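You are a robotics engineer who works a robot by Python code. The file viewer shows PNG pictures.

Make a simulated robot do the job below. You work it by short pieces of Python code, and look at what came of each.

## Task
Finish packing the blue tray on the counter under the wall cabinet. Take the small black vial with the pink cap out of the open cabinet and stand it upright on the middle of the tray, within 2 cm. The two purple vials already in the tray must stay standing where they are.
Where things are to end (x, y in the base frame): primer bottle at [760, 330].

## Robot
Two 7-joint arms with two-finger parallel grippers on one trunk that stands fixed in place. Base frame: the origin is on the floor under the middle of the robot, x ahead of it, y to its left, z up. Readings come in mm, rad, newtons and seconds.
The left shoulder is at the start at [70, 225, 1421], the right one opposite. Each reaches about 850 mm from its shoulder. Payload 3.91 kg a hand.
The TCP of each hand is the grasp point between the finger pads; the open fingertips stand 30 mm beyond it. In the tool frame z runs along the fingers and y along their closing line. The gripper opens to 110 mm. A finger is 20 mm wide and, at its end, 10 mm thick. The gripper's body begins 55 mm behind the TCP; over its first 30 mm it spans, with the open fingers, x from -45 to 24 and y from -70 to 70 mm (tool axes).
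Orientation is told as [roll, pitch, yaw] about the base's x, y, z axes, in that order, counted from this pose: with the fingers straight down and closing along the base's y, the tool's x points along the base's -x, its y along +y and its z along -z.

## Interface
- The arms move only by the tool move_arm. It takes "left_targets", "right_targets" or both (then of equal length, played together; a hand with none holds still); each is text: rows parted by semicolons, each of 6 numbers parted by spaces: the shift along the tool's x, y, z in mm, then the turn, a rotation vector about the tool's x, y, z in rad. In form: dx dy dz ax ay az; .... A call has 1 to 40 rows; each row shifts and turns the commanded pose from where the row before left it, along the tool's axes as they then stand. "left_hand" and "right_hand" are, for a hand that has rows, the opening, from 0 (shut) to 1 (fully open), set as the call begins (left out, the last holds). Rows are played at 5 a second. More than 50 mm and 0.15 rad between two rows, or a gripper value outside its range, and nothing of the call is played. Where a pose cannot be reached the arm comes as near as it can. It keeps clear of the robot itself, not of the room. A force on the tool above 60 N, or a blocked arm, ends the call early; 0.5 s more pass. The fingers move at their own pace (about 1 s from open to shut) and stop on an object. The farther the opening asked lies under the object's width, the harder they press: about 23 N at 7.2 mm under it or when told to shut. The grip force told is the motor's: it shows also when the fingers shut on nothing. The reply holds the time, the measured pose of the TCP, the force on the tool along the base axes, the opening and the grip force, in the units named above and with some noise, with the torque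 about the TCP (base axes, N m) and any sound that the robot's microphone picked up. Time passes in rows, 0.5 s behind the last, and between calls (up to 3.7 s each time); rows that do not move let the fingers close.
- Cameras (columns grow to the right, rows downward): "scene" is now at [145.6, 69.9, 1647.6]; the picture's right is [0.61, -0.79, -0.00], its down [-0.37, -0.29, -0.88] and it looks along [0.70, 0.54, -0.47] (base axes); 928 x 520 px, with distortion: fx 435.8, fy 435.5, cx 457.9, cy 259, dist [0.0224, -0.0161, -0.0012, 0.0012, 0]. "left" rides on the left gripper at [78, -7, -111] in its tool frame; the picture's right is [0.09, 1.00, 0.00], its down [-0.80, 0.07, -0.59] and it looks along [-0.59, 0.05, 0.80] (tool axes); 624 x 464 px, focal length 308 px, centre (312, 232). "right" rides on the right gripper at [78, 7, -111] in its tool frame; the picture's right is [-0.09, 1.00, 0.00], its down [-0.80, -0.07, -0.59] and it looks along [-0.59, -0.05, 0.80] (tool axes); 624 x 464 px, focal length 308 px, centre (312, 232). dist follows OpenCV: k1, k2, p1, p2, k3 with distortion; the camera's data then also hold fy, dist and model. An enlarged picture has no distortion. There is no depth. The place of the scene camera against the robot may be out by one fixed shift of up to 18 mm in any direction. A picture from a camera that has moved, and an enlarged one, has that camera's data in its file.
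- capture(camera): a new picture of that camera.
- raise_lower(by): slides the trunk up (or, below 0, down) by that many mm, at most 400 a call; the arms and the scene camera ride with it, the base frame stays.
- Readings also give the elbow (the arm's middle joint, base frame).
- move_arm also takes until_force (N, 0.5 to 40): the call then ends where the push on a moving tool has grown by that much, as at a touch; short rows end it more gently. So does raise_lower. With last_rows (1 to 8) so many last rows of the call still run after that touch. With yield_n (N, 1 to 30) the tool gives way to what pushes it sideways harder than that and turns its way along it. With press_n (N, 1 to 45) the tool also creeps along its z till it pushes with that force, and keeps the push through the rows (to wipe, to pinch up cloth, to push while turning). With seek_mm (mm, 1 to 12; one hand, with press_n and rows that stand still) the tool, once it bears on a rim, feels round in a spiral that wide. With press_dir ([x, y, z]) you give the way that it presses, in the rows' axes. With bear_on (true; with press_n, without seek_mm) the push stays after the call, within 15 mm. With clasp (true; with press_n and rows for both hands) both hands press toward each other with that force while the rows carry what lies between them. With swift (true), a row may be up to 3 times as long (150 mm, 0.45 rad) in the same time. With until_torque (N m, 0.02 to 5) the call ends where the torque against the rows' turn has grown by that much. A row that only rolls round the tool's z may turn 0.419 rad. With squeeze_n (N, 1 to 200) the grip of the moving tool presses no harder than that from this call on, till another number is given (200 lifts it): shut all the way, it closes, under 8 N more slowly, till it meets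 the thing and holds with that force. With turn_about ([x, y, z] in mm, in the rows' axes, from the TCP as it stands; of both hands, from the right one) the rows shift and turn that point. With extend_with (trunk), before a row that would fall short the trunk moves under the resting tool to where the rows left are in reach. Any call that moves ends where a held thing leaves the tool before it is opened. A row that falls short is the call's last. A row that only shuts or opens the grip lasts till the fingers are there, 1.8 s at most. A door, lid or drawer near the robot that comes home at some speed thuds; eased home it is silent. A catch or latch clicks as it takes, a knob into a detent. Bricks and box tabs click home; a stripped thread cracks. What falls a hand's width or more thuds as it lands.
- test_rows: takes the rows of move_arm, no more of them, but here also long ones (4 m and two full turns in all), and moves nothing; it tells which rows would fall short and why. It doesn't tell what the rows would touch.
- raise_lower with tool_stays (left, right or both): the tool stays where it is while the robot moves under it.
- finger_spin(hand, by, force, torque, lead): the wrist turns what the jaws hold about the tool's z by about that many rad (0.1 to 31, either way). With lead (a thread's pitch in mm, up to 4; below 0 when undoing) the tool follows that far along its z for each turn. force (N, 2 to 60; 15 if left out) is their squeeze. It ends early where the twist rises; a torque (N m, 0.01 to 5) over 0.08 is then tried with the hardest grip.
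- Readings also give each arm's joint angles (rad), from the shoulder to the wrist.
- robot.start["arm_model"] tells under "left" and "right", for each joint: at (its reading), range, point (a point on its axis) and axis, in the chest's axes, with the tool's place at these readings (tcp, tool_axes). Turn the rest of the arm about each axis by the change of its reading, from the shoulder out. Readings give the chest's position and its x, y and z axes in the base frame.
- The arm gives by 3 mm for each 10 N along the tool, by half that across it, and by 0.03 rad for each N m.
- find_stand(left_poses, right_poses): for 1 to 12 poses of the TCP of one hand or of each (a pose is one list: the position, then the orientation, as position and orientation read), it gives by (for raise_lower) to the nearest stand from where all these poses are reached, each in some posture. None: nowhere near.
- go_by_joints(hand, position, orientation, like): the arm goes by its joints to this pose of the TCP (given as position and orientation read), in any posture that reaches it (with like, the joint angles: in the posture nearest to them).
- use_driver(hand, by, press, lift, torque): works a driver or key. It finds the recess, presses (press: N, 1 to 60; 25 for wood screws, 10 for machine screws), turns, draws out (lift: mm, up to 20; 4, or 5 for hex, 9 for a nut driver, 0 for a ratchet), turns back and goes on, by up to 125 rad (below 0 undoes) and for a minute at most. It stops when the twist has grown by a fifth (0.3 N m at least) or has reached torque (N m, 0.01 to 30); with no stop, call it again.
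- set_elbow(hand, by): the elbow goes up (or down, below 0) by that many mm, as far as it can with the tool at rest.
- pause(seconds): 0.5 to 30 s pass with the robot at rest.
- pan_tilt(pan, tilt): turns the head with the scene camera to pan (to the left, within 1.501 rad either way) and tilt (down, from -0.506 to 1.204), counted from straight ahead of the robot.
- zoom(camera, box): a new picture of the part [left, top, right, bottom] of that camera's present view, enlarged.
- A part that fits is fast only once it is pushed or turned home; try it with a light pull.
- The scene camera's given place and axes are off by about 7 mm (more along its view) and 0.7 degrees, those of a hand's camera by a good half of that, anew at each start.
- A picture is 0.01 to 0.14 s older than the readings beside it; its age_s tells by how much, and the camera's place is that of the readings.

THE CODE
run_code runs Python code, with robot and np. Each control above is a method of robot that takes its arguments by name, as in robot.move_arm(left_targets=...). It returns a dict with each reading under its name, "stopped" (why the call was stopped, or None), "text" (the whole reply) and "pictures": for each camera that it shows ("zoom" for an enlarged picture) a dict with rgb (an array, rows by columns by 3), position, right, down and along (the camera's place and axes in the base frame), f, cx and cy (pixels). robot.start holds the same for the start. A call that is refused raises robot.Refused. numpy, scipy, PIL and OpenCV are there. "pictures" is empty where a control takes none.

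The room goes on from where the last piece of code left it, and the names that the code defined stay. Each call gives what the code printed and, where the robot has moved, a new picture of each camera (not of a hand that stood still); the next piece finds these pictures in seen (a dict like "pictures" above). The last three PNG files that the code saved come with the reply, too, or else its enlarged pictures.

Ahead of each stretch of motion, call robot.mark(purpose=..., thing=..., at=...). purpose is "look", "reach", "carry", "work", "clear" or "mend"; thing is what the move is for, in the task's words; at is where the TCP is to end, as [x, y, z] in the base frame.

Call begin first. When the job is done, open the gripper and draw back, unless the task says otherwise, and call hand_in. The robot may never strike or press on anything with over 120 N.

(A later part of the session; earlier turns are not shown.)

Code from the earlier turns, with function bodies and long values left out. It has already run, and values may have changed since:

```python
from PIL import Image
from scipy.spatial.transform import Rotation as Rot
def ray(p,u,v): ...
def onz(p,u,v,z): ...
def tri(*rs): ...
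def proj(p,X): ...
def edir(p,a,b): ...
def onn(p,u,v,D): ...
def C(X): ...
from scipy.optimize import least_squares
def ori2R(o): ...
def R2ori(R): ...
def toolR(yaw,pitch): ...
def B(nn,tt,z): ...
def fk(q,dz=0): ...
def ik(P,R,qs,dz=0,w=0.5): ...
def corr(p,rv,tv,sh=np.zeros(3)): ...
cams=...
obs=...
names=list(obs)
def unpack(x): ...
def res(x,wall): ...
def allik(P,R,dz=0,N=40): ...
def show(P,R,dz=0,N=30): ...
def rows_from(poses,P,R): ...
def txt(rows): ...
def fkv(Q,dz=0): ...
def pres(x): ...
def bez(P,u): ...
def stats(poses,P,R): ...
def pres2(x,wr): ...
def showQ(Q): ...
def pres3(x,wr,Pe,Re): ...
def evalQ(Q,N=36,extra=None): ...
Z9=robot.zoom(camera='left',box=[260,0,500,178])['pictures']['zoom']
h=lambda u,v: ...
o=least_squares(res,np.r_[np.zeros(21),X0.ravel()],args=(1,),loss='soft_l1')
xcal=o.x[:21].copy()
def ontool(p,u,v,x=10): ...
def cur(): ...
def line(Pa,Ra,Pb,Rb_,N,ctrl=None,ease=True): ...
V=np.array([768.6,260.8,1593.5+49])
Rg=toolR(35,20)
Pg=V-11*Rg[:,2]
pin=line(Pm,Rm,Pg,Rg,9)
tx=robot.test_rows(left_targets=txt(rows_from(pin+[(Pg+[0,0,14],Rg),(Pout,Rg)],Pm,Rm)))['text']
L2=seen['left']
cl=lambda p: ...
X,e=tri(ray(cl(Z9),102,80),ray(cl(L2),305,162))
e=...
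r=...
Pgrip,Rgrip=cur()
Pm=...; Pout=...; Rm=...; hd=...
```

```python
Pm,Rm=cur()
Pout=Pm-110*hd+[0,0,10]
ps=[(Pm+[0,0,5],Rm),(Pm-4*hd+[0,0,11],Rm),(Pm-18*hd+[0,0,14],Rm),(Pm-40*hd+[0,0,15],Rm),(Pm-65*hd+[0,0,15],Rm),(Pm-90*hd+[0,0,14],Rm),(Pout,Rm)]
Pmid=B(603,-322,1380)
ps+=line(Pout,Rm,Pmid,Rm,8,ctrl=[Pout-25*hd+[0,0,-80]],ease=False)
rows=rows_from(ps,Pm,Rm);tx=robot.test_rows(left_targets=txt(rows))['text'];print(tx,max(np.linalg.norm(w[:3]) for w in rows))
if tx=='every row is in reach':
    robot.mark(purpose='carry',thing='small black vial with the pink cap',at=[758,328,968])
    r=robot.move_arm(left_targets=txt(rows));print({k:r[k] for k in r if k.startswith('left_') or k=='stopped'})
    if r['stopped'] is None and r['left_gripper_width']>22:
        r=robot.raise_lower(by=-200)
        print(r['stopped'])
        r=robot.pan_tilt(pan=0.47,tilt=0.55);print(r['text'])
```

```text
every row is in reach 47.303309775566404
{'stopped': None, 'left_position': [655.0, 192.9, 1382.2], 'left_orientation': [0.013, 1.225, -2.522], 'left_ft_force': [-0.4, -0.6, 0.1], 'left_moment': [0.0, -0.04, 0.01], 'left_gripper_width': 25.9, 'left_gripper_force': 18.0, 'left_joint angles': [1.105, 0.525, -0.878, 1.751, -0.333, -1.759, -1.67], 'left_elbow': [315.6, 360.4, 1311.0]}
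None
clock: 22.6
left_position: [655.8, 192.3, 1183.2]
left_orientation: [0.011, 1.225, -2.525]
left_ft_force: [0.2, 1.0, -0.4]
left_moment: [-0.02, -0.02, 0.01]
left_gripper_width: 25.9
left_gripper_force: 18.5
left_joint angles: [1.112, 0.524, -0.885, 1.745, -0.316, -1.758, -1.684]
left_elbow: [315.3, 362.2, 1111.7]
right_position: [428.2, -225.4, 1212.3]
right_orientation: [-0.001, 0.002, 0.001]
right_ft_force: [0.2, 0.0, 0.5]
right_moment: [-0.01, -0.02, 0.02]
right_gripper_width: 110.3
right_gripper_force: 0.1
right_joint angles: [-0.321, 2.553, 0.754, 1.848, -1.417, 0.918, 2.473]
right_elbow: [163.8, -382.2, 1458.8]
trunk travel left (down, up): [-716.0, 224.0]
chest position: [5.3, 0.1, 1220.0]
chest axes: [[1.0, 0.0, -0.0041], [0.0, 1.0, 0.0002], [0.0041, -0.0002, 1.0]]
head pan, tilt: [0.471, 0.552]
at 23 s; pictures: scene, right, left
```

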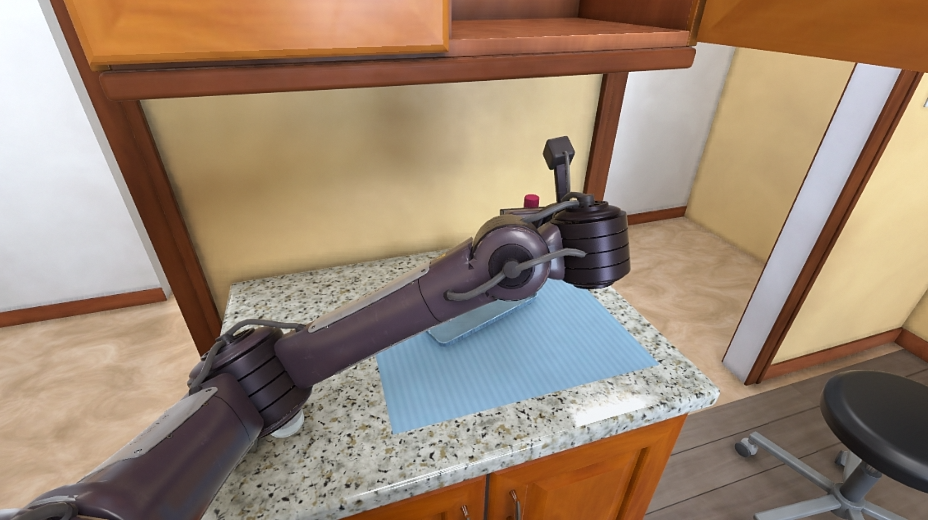

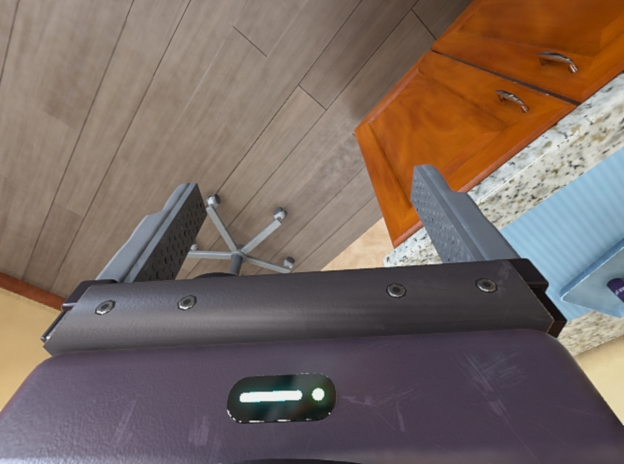

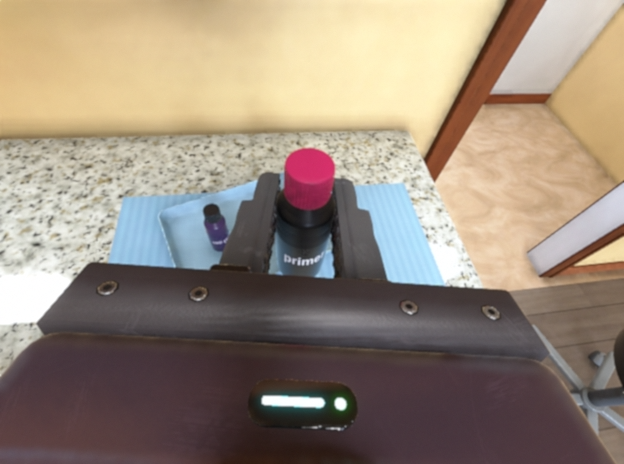

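```python
L4=seen['left'];S3=seen['scene'];R1=seen['right']
Z12=robot.zoom(camera='left',box=[110,160,270,279])['pictures']['zoom']
Pm,Rm=cur()
YAW=57
Rp=Rot.from_euler('z',np.radians(YAW-35)).as_matrix()@Rgrip
hp_=np.array([np.cos(np.radians(YAW)),np.sin(np.radians(YAW)),0])
Pplace=np.array([760,330,918+50])-3*hp_
Plook=Pplace-85*hp_;Plook[2]=1055
ps=line(Pm,Rm,Plook,Rp,8)
tx=robot.test_rows(left_targets=txt(rows_from(ps+[(Pplace+[0,0,40],Rp),(Pplace-[0,0,8],Rp)],Pm,Rm)))['text'];print(tx)
if tx=='every row is in reach':
    r=robot.move_arm(left_targets=txt(rows_from(ps,Pm,Rm)));print({k:r[k] for k in r if k.startswith('left_') or k=='stopped'})
    Z13=robot.zoom(camera='left',box=[150,90,470,328])['pictures']['zoom']
    Image.fromarray(Z12['rgb']).resize((1248,928),Image.LANCZOS).save('z12.png')
    Image.fromarray(Z13['rgb']).resize((1248,928),Image.LANCZOS).save('z13.png')
```

```text
every row is in reach
{'stopped': None, 'left_position': [713.0, 257.5, 1052.4], 'left_orientation': [-0.003, 1.223, -2.153], 'left_ft_force': [-0.3, 1.2, -0.2], 'left_moment': [0.03, -0.02, 0.0], 'left_gripper_width': 25.9, 'left_gripper_force': 17.9, 'left_joint angles': [1.199, 0.44, -1.227, 1.23, -0.213, -1.724, -1.351], 'left_elbow': [331.2, 333.9, 1127.0]}
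at 25 s; pictures: scene, left, z12.png, z13.png
```

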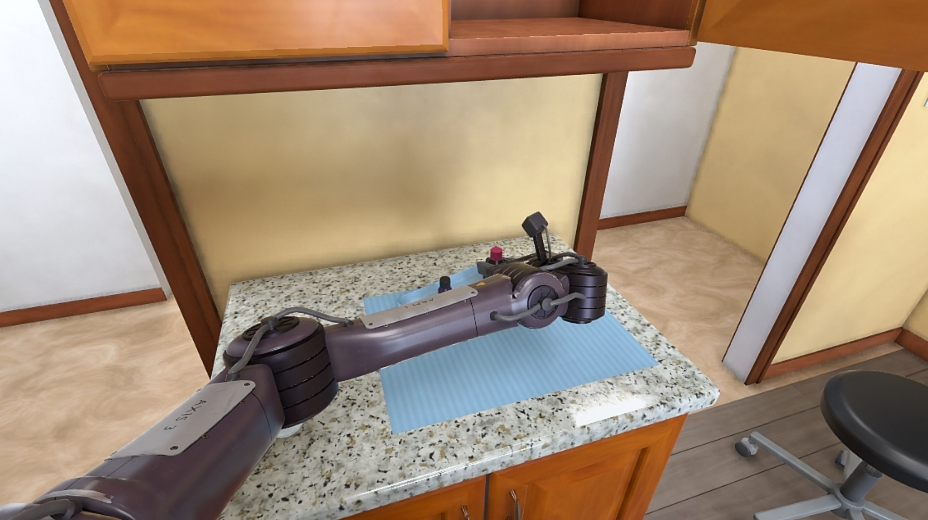

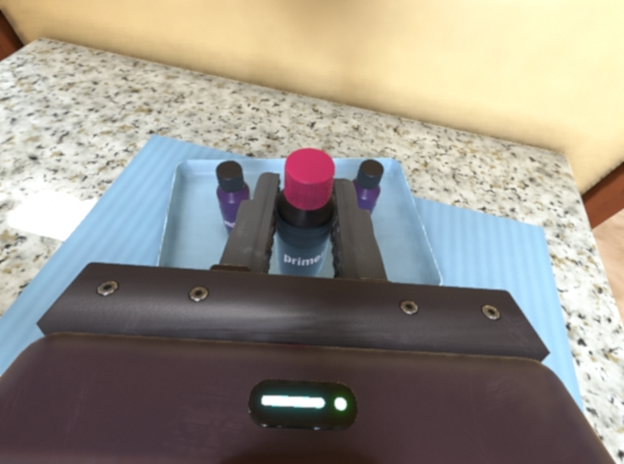

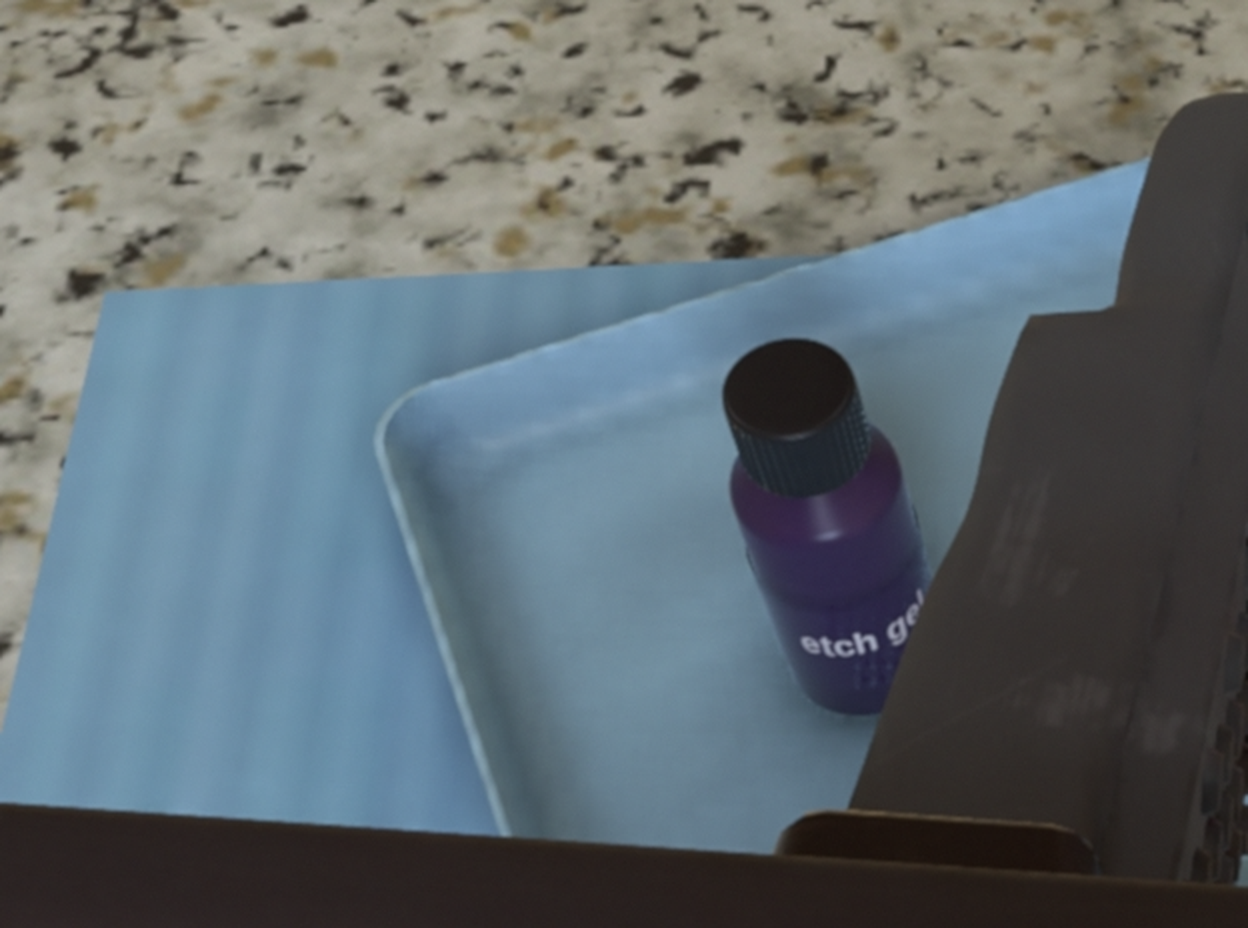

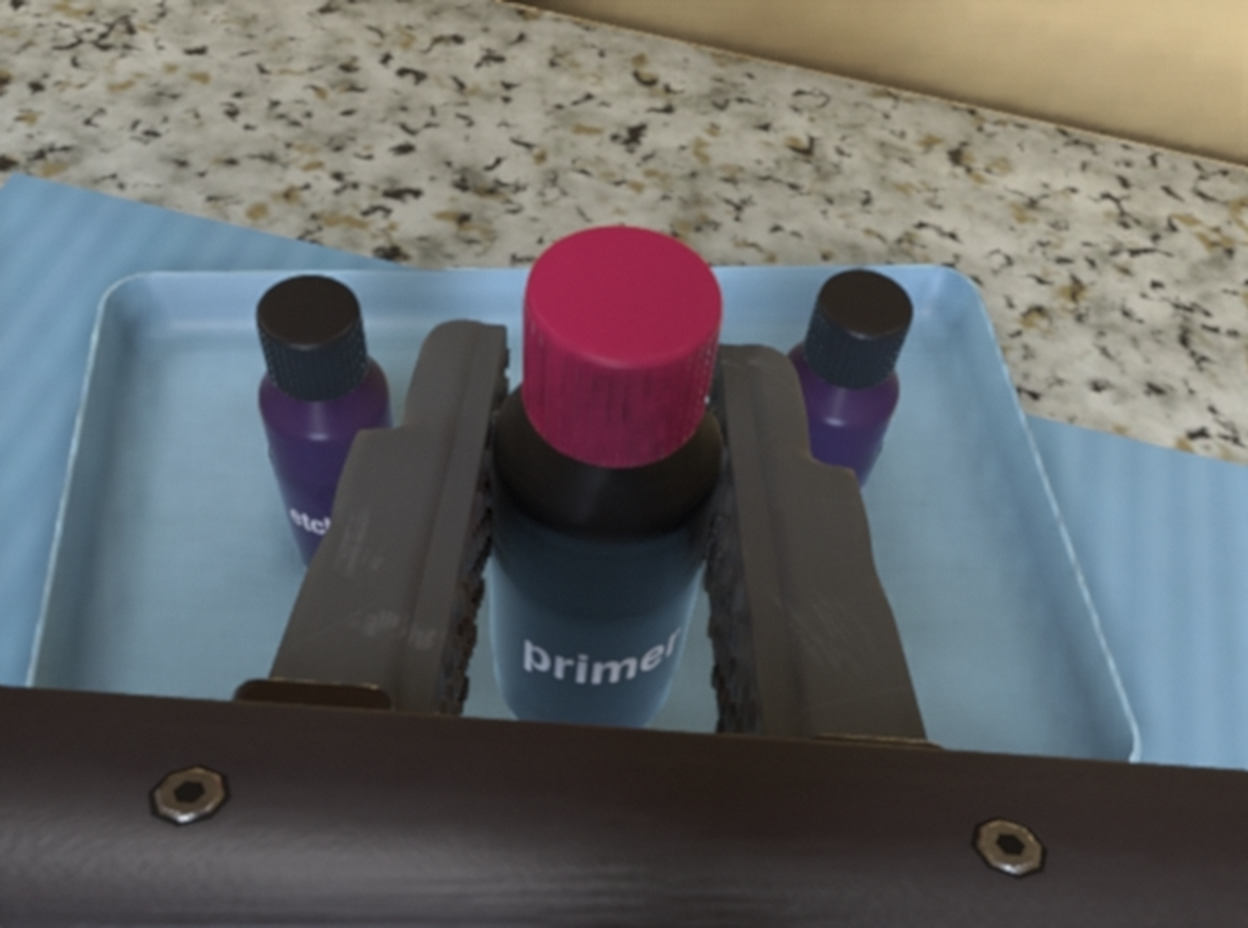

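```python
L5=seen['left'];Pm,Rm=cur()
cams.update(Z12=(Z12,'l'),Z13=(Z13,'l'),L2=(L2,'l'))
for k,v in [('capL',('Z12',*h(789,387))),('capL',('Z13',*h(309,312))),('capR',('Z13',*h(864,303))),('mat',('Z12',*h(105,294))),('mat',('Z13',*h(13,172))),('tl',('Z12',*h(392,407))),('tl',('Z13',*h(115,284))),('tf',('Z13',*h(964,275))),('top',('L2',305,162)),('bTFL',('L2',467,171)),('bTBL',('L2',424,93))]: obs[k].append(v)
def res2(x):
    cc,P=unpack(x);c=cc['Z13']
    ym=(ontool2(c,*h(503,326))[1]+ontool2(c,*h(722,346))[1])/2
    return np.r_[res(x,1),ym/0.3]
def ontool2(p,u,v,x=10):
    o_,d=ray(p,u,v);o_=Rm.T@(o_-Pm);d=Rm.T@d;return o_+d*(x-o_[0])/d[0]
o=least_squares(res2,o.x,loss='soft_l1')
cc,P=unpack(o.x);print(o.cost,o.x[:21].round(1));xcal=o.x[:21].copy()
for k in names: print(' ',k,P[k].round(1),C(P[k]))
print('mid',(P['capL']+P['capR'])/2,'tray',np.mean([P[k] for k in ('tn','tr','tf','tl')],0))
print('hand only capL',tri(ray(cc['Z12'],*h(789,387)),ray(cc['Z13'],*h(309,312))),'mat',tri(ray(cc['Z12'],*h(105,294)),ray(cc['Z13'],*h(13,172))))
zc=P['capL'][2];A_=onz(cc['Z13'],*h(309,312),zc);B_=onz(cc['Z13'],*h(864,303),zc);print(A_,B_,(A_+B_)/2)
held=onz(cc['Z13'],*h(624,295),Pm[2]+P['top'][2]-Pgrip[2]);print('held',held-Pm)
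# verticality of the held vial
for dz in (0,25,50,79): print(2*proj(cc['Z13'],held-[0,0,dz]))
```

```text
24.692783761333846 [ -9.4   0.5  -6.1   0.1  -0.7 -11.3   1.1   5.4  -1.1   0.5  -0.4  -0.9
  -3.   -3.7  -1.8   4.    0.8  -5.9  -7.2  -6.1   9.4]
  capL [709.8 356.  999.5] [ 757.4 -238.3  999.5]
  capR [808.6 309.2 999.6] [ 795.8 -340.7  999.6]
  tn [622.3 313.  935.5] [ 664.7 -208.2  935.5]
  tr [830.5 214.1 935.4] [ 745.4 -424.2  935.4]
  tf [895.6 350.4 935. ] [ 887.  -371.6  935. ]
  tl [687.  449.8 935.4] [ 806.4 -155.1  935.4]
  mat [675.9 526.3 918.6] [851.7 -92.4 918.6]
  jar [389.1 443.  997.4] [587.7  47.3 997.4]
  top [ 763.2  256.9 1678.2] [ 726.9 -346.6 1678.2]
  bTFL [ 794.4  206.  1683.4] [ 713.9 -405.  1683.4]
  bTFR [ 843.6  157.2 1683.5] [ 715.2 -474.2 1683.5]
  bBFL [ 794.5  205.9 1599.9] [ 713.8 -405.  1599.9]
  bBFR [ 843.6  157.1 1599.4] [ 715.2 -474.3 1599.4]
  bBBL [ 829.   240.4 1599.5] [ 762.6 -404.3 1599.5]
  bTBL [ 829.   240.4 1683.6] [ 762.6 -404.3 1683.6]
  fb [1101.9  273.1 1399.9] [ 981.4 -570.7 1399.9]
  dc [ 621.5  298.1 1399.4] [ 653.8 -218.4 1399.4]
  sl [ 668.1  318.1 1599.3] [ 701.1 -236.5 1599.3]
  sr [ 911.4   73.2 1598.6] [ 705.4 -581.7 1598.6]
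  ffr [ 897.4   66.3 1399.8] [ 690.6 -576.8 1399.8]
mid [759.16  332.572 999.523] tray [758.851 331.822 935.332]
hand only capL (array([ 709.454,  355.303, 1000.166]), [0.3091885417800567, 0.3091885417803207]) mat (array([675.933, 526.301, 918.489]), [0.5006957694969877, 0.5006957694970774])
[709.907 356.282 999.459] [808.384 309.46  999.459] [759.145 332.871 999.459]
held [ 2.957  4.6   32.062]
[624.011 294.944]
[608.056 451.319]
[596.232 567.2  ]
[585.851 668.938]
at 25 s; pictures: none, as the robot has not moved
```

```python
Pm,Rm=cur()
Pplace=np.array([756.5,327.0,967.5])
robot.mark(purpose='carry',thing='small black vial with the pink cap',at=[float(v) for v in Pplace])
Pa=Pplace+[0,0,13]
ps=line(Pm,Rm,Pa,Rp,10,ctrl=[Pplace+[0,0,88]-20*hp_,Pplace+[0,0,70]])
r=robot.move_arm(left_targets=txt(rows_from(ps,Pm,Rm)));print({k:r[k] for k in r if k.startswith('left_') or k=='stopped'})
Pm,Rm=cur()
if r['stopped'] is None and np.linalg.norm(r['left_ft_force'])<3:
    ps=line(Pm,Rm,Pplace+[0,0,4],Rp,3,ease=False)+[(Pplace+[0,0,4-2*i],Rp) for i in range(1,7)]
    r=robot.move_arm(left_targets=txt(rows_from(ps,Pm,Rm)),until_force=3);print(r['text'])
```

```text
{'stopped': None, 'left_position': [757.0, 324.9, 983.3], 'left_orientation': [-0.003, 1.223, -2.153], 'left_ft_force': [0.4, 0.0, -1.1], 'left_moment': [0.01, 0.01, 0.03], 'left_gripper_width': 25.9, 'left_gripper_force': 18.8, 'left_joint angles': [1.204, 0.41, -1.351, 0.909, -0.162, -1.428, -1.29], 'left_elbow': [334.7, 326.5, 1122.3]}
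clock: 28.8
left_position: [756.8, 327.0, 967.7]
left_orientation: [0.006, 1.229, -2.148]
left_ft_force: [-0.7, 1.0, 0.6]
left_moment: [0.0, 0.0, -0.02]
left_gripper_width: 25.9
left_gripper_force: 18.4
left_joint angles: [1.192, 0.398, -1.382, 0.878, -0.143, -1.405, -1.271]
left_elbow: [336.8, 325.5, 1120.3]
right_position: [428.3, -225.3, 1212.1]
right_orientation: [-0.001, 0.004, 0.001]
right_ft_force: [0.2, 0.7, -0.3]
right_moment: [0.0, 0.01, 0.04]
right_gripper_width: 110.3
right_gripper_force: 0.0
right_joint angles: [-0.321, 2.553, 0.754, 1.85, -1.417, 0.918, 2.475]
right_elbow: [163.8, -382.2, 1458.8]
left joints allow a turn about the tool's z of: [3.142, -6.283]
trunk travel left (down, up): [-715.0, 225.0]
chest position: [5.9, -0.0, 1219.7]
chest axes: [[1.0, 0.0, -0.0044], [0.0, 1.0, 0.0002], [0.0044, -0.0002, 1.0]]
head pan, tilt: [0.471, 0.552]
stopped in row 7 (left hand): the force on the tool changed by as much as was asked; the commanded pose now lies on the row's line, as far along as the tool got
at 29 s; pictures: scene, left
```

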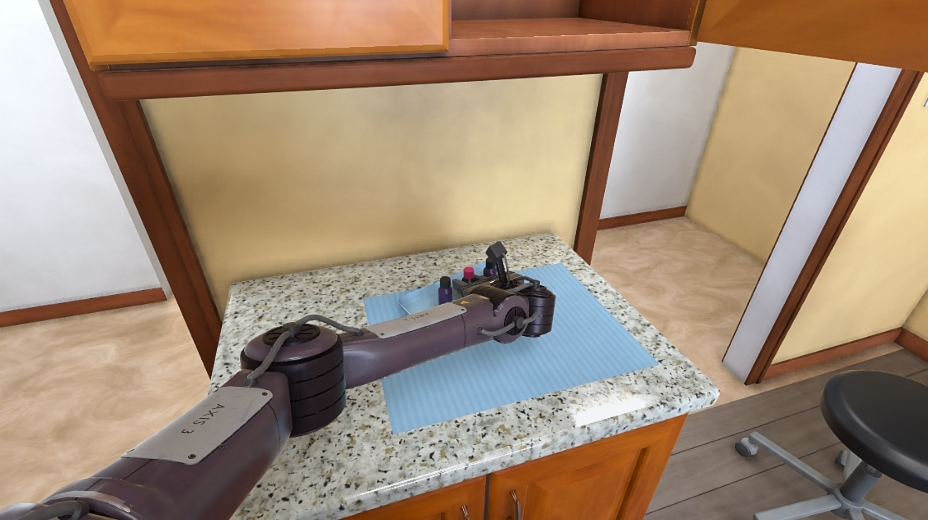

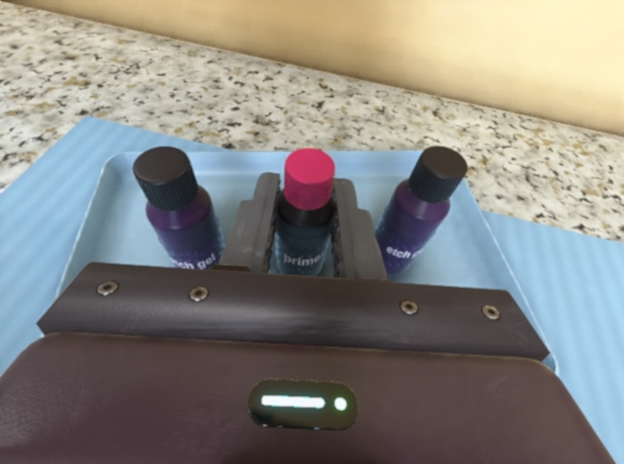

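```python
L6=seen['left'];Pm,Rm=cur()
P1=Pm-62*hp_+[0,0,34];P2=Pm-140*hp_+[0,0,90]
robot.mark(purpose='clear',thing='small black vial with the pink cap',at=[float(v) for v in P2])
print(robot.test_rows(left_targets=txt(rows_from([(P1,Rm),(P2,Rm)],Pm,Rm)))['text'])
r=robot.move_arm(left_targets='0 0 0 0 0 0',left_hand=0.345)
print({k:r[k] for k in r if k.startswith('left_') or k=='stopped'})
if r['left_gripper_width']>35:
    ps=[(Pm+(P1-Pm)*u,Rm) for u in (0.08,0.24,0.46,0.72,1)]
    r=robot.move_arm(left_targets=txt(rows_from(ps,Pm,Rm)))
    if r['stopped'] is None:
        r=robot.move_arm(left_targets=txt(rows_from(line(P1,Rm,P2,Rm,5),P1,Rm)),left_hand=1)
    print({k:r[k] for k in r if k.startswith('left_') or k=='stopped'})
    Z14=robot.zoom(camera='left',box=[150,50,470,288])['pictures']['zoom']
    Image.fromarray(Z14['rgb']).resize((1248,928),Image.LANCZOS).save('z14.png')
```

```text
every row is in reach
{'stopped': None, 'left_position': [756.7, 327.5, 969.2], 'left_orientation': [0.004, 1.229, -2.15], 'left_ft_force': [0.4, 0.0, -0.3], 'left_mean force': [-0.05, 0.15, 0.24], 'left_moment': [-0.01, 0.02, 0.0], 'left_gripper_width': 38.1, 'left_gripper_force': 0.0, 'left_joint angles': [1.192, 0.401, -1.381, 0.883, -0.145, -1.407, -1.272], 'left_elbow': [335.8, 324.5, 1119.4]}
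{'stopped': None, 'left_position': [679.0, 208.3, 1057.5], 'left_orientation': [0.007, 1.227, -2.148], 'left_ft_force': [0.4, 0.0, 0.7], 'left_moment': [0.0, 0.02, 0.02], 'left_gripper_width': 110.0, 'left_gripper_force': 0.0, 'left_joint angles': [1.169, 0.401, -1.216, 1.347, -0.232, -1.869, -1.318], 'left_elbow': [334.3, 325.3, 1114.7]}
at 33 s; pictures: scene, left, z14.png
```

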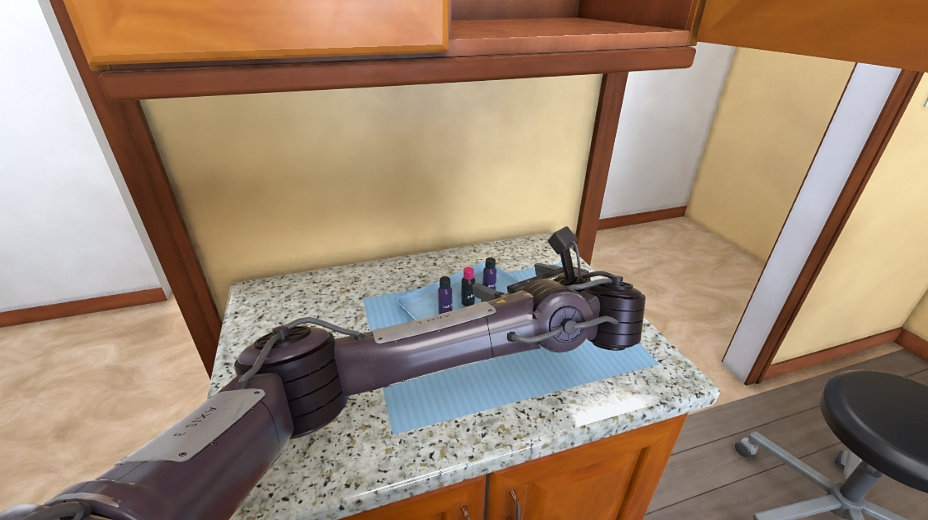

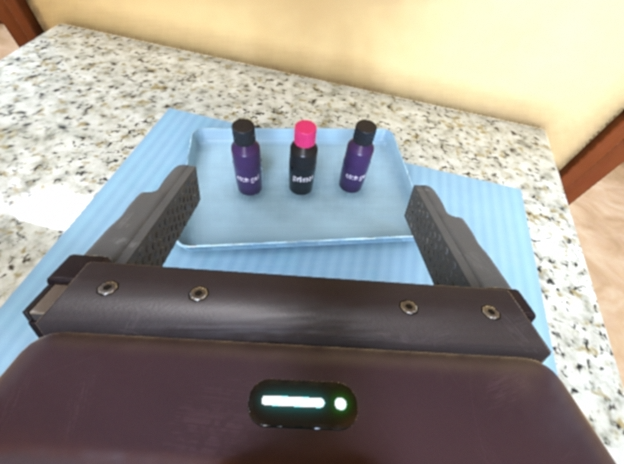

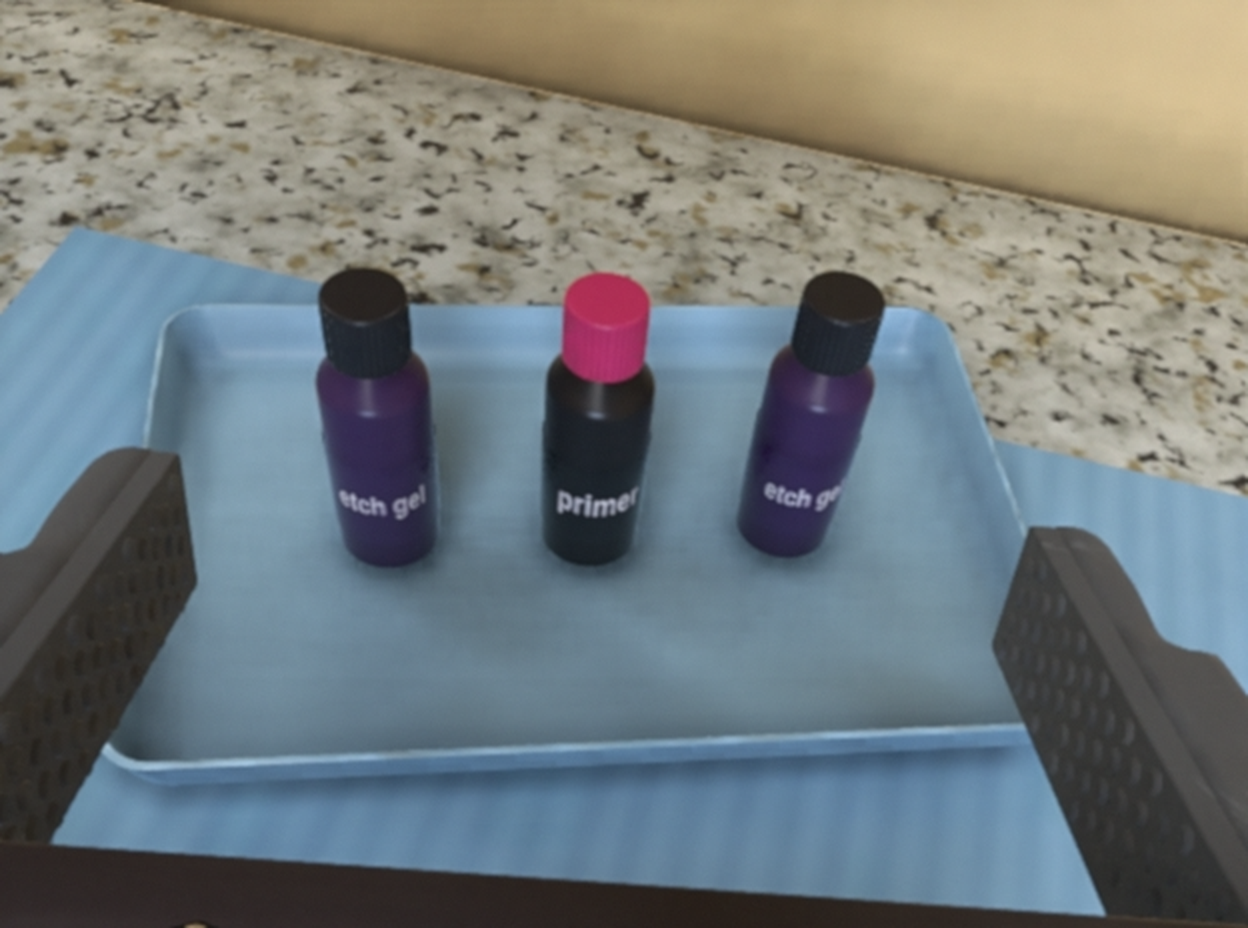

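```python
c=cl(Z14)
for nm,q in dict(left=(363,296),primer=(607,300),right=(843,298)).items(): print(nm,onz(c,*h(*q),999.5))
print('before',P['capL'],P['capR'])
print('tray corners',onz(c,*h(175,315),935.4),P['tl'],onz(c,*h(938,317),935.4),P['tf'])
```

```text
left [709.21  354.249 999.5  ]
primer [757.552 329.857 999.5  ]
right [807.819 306.847 999.5  ]
before [709.75  355.981 999.459] [808.569 309.163 999.587]
tray corners [685.574 447.25  935.4  ] [687.014 449.765 935.422] [894.707 346.536 935.4  ] [895.624 350.398 935.032]
at 33 s; pictures: none, as the robot has not moved
```

Request:
hand_in()

```text
Handed in.
```

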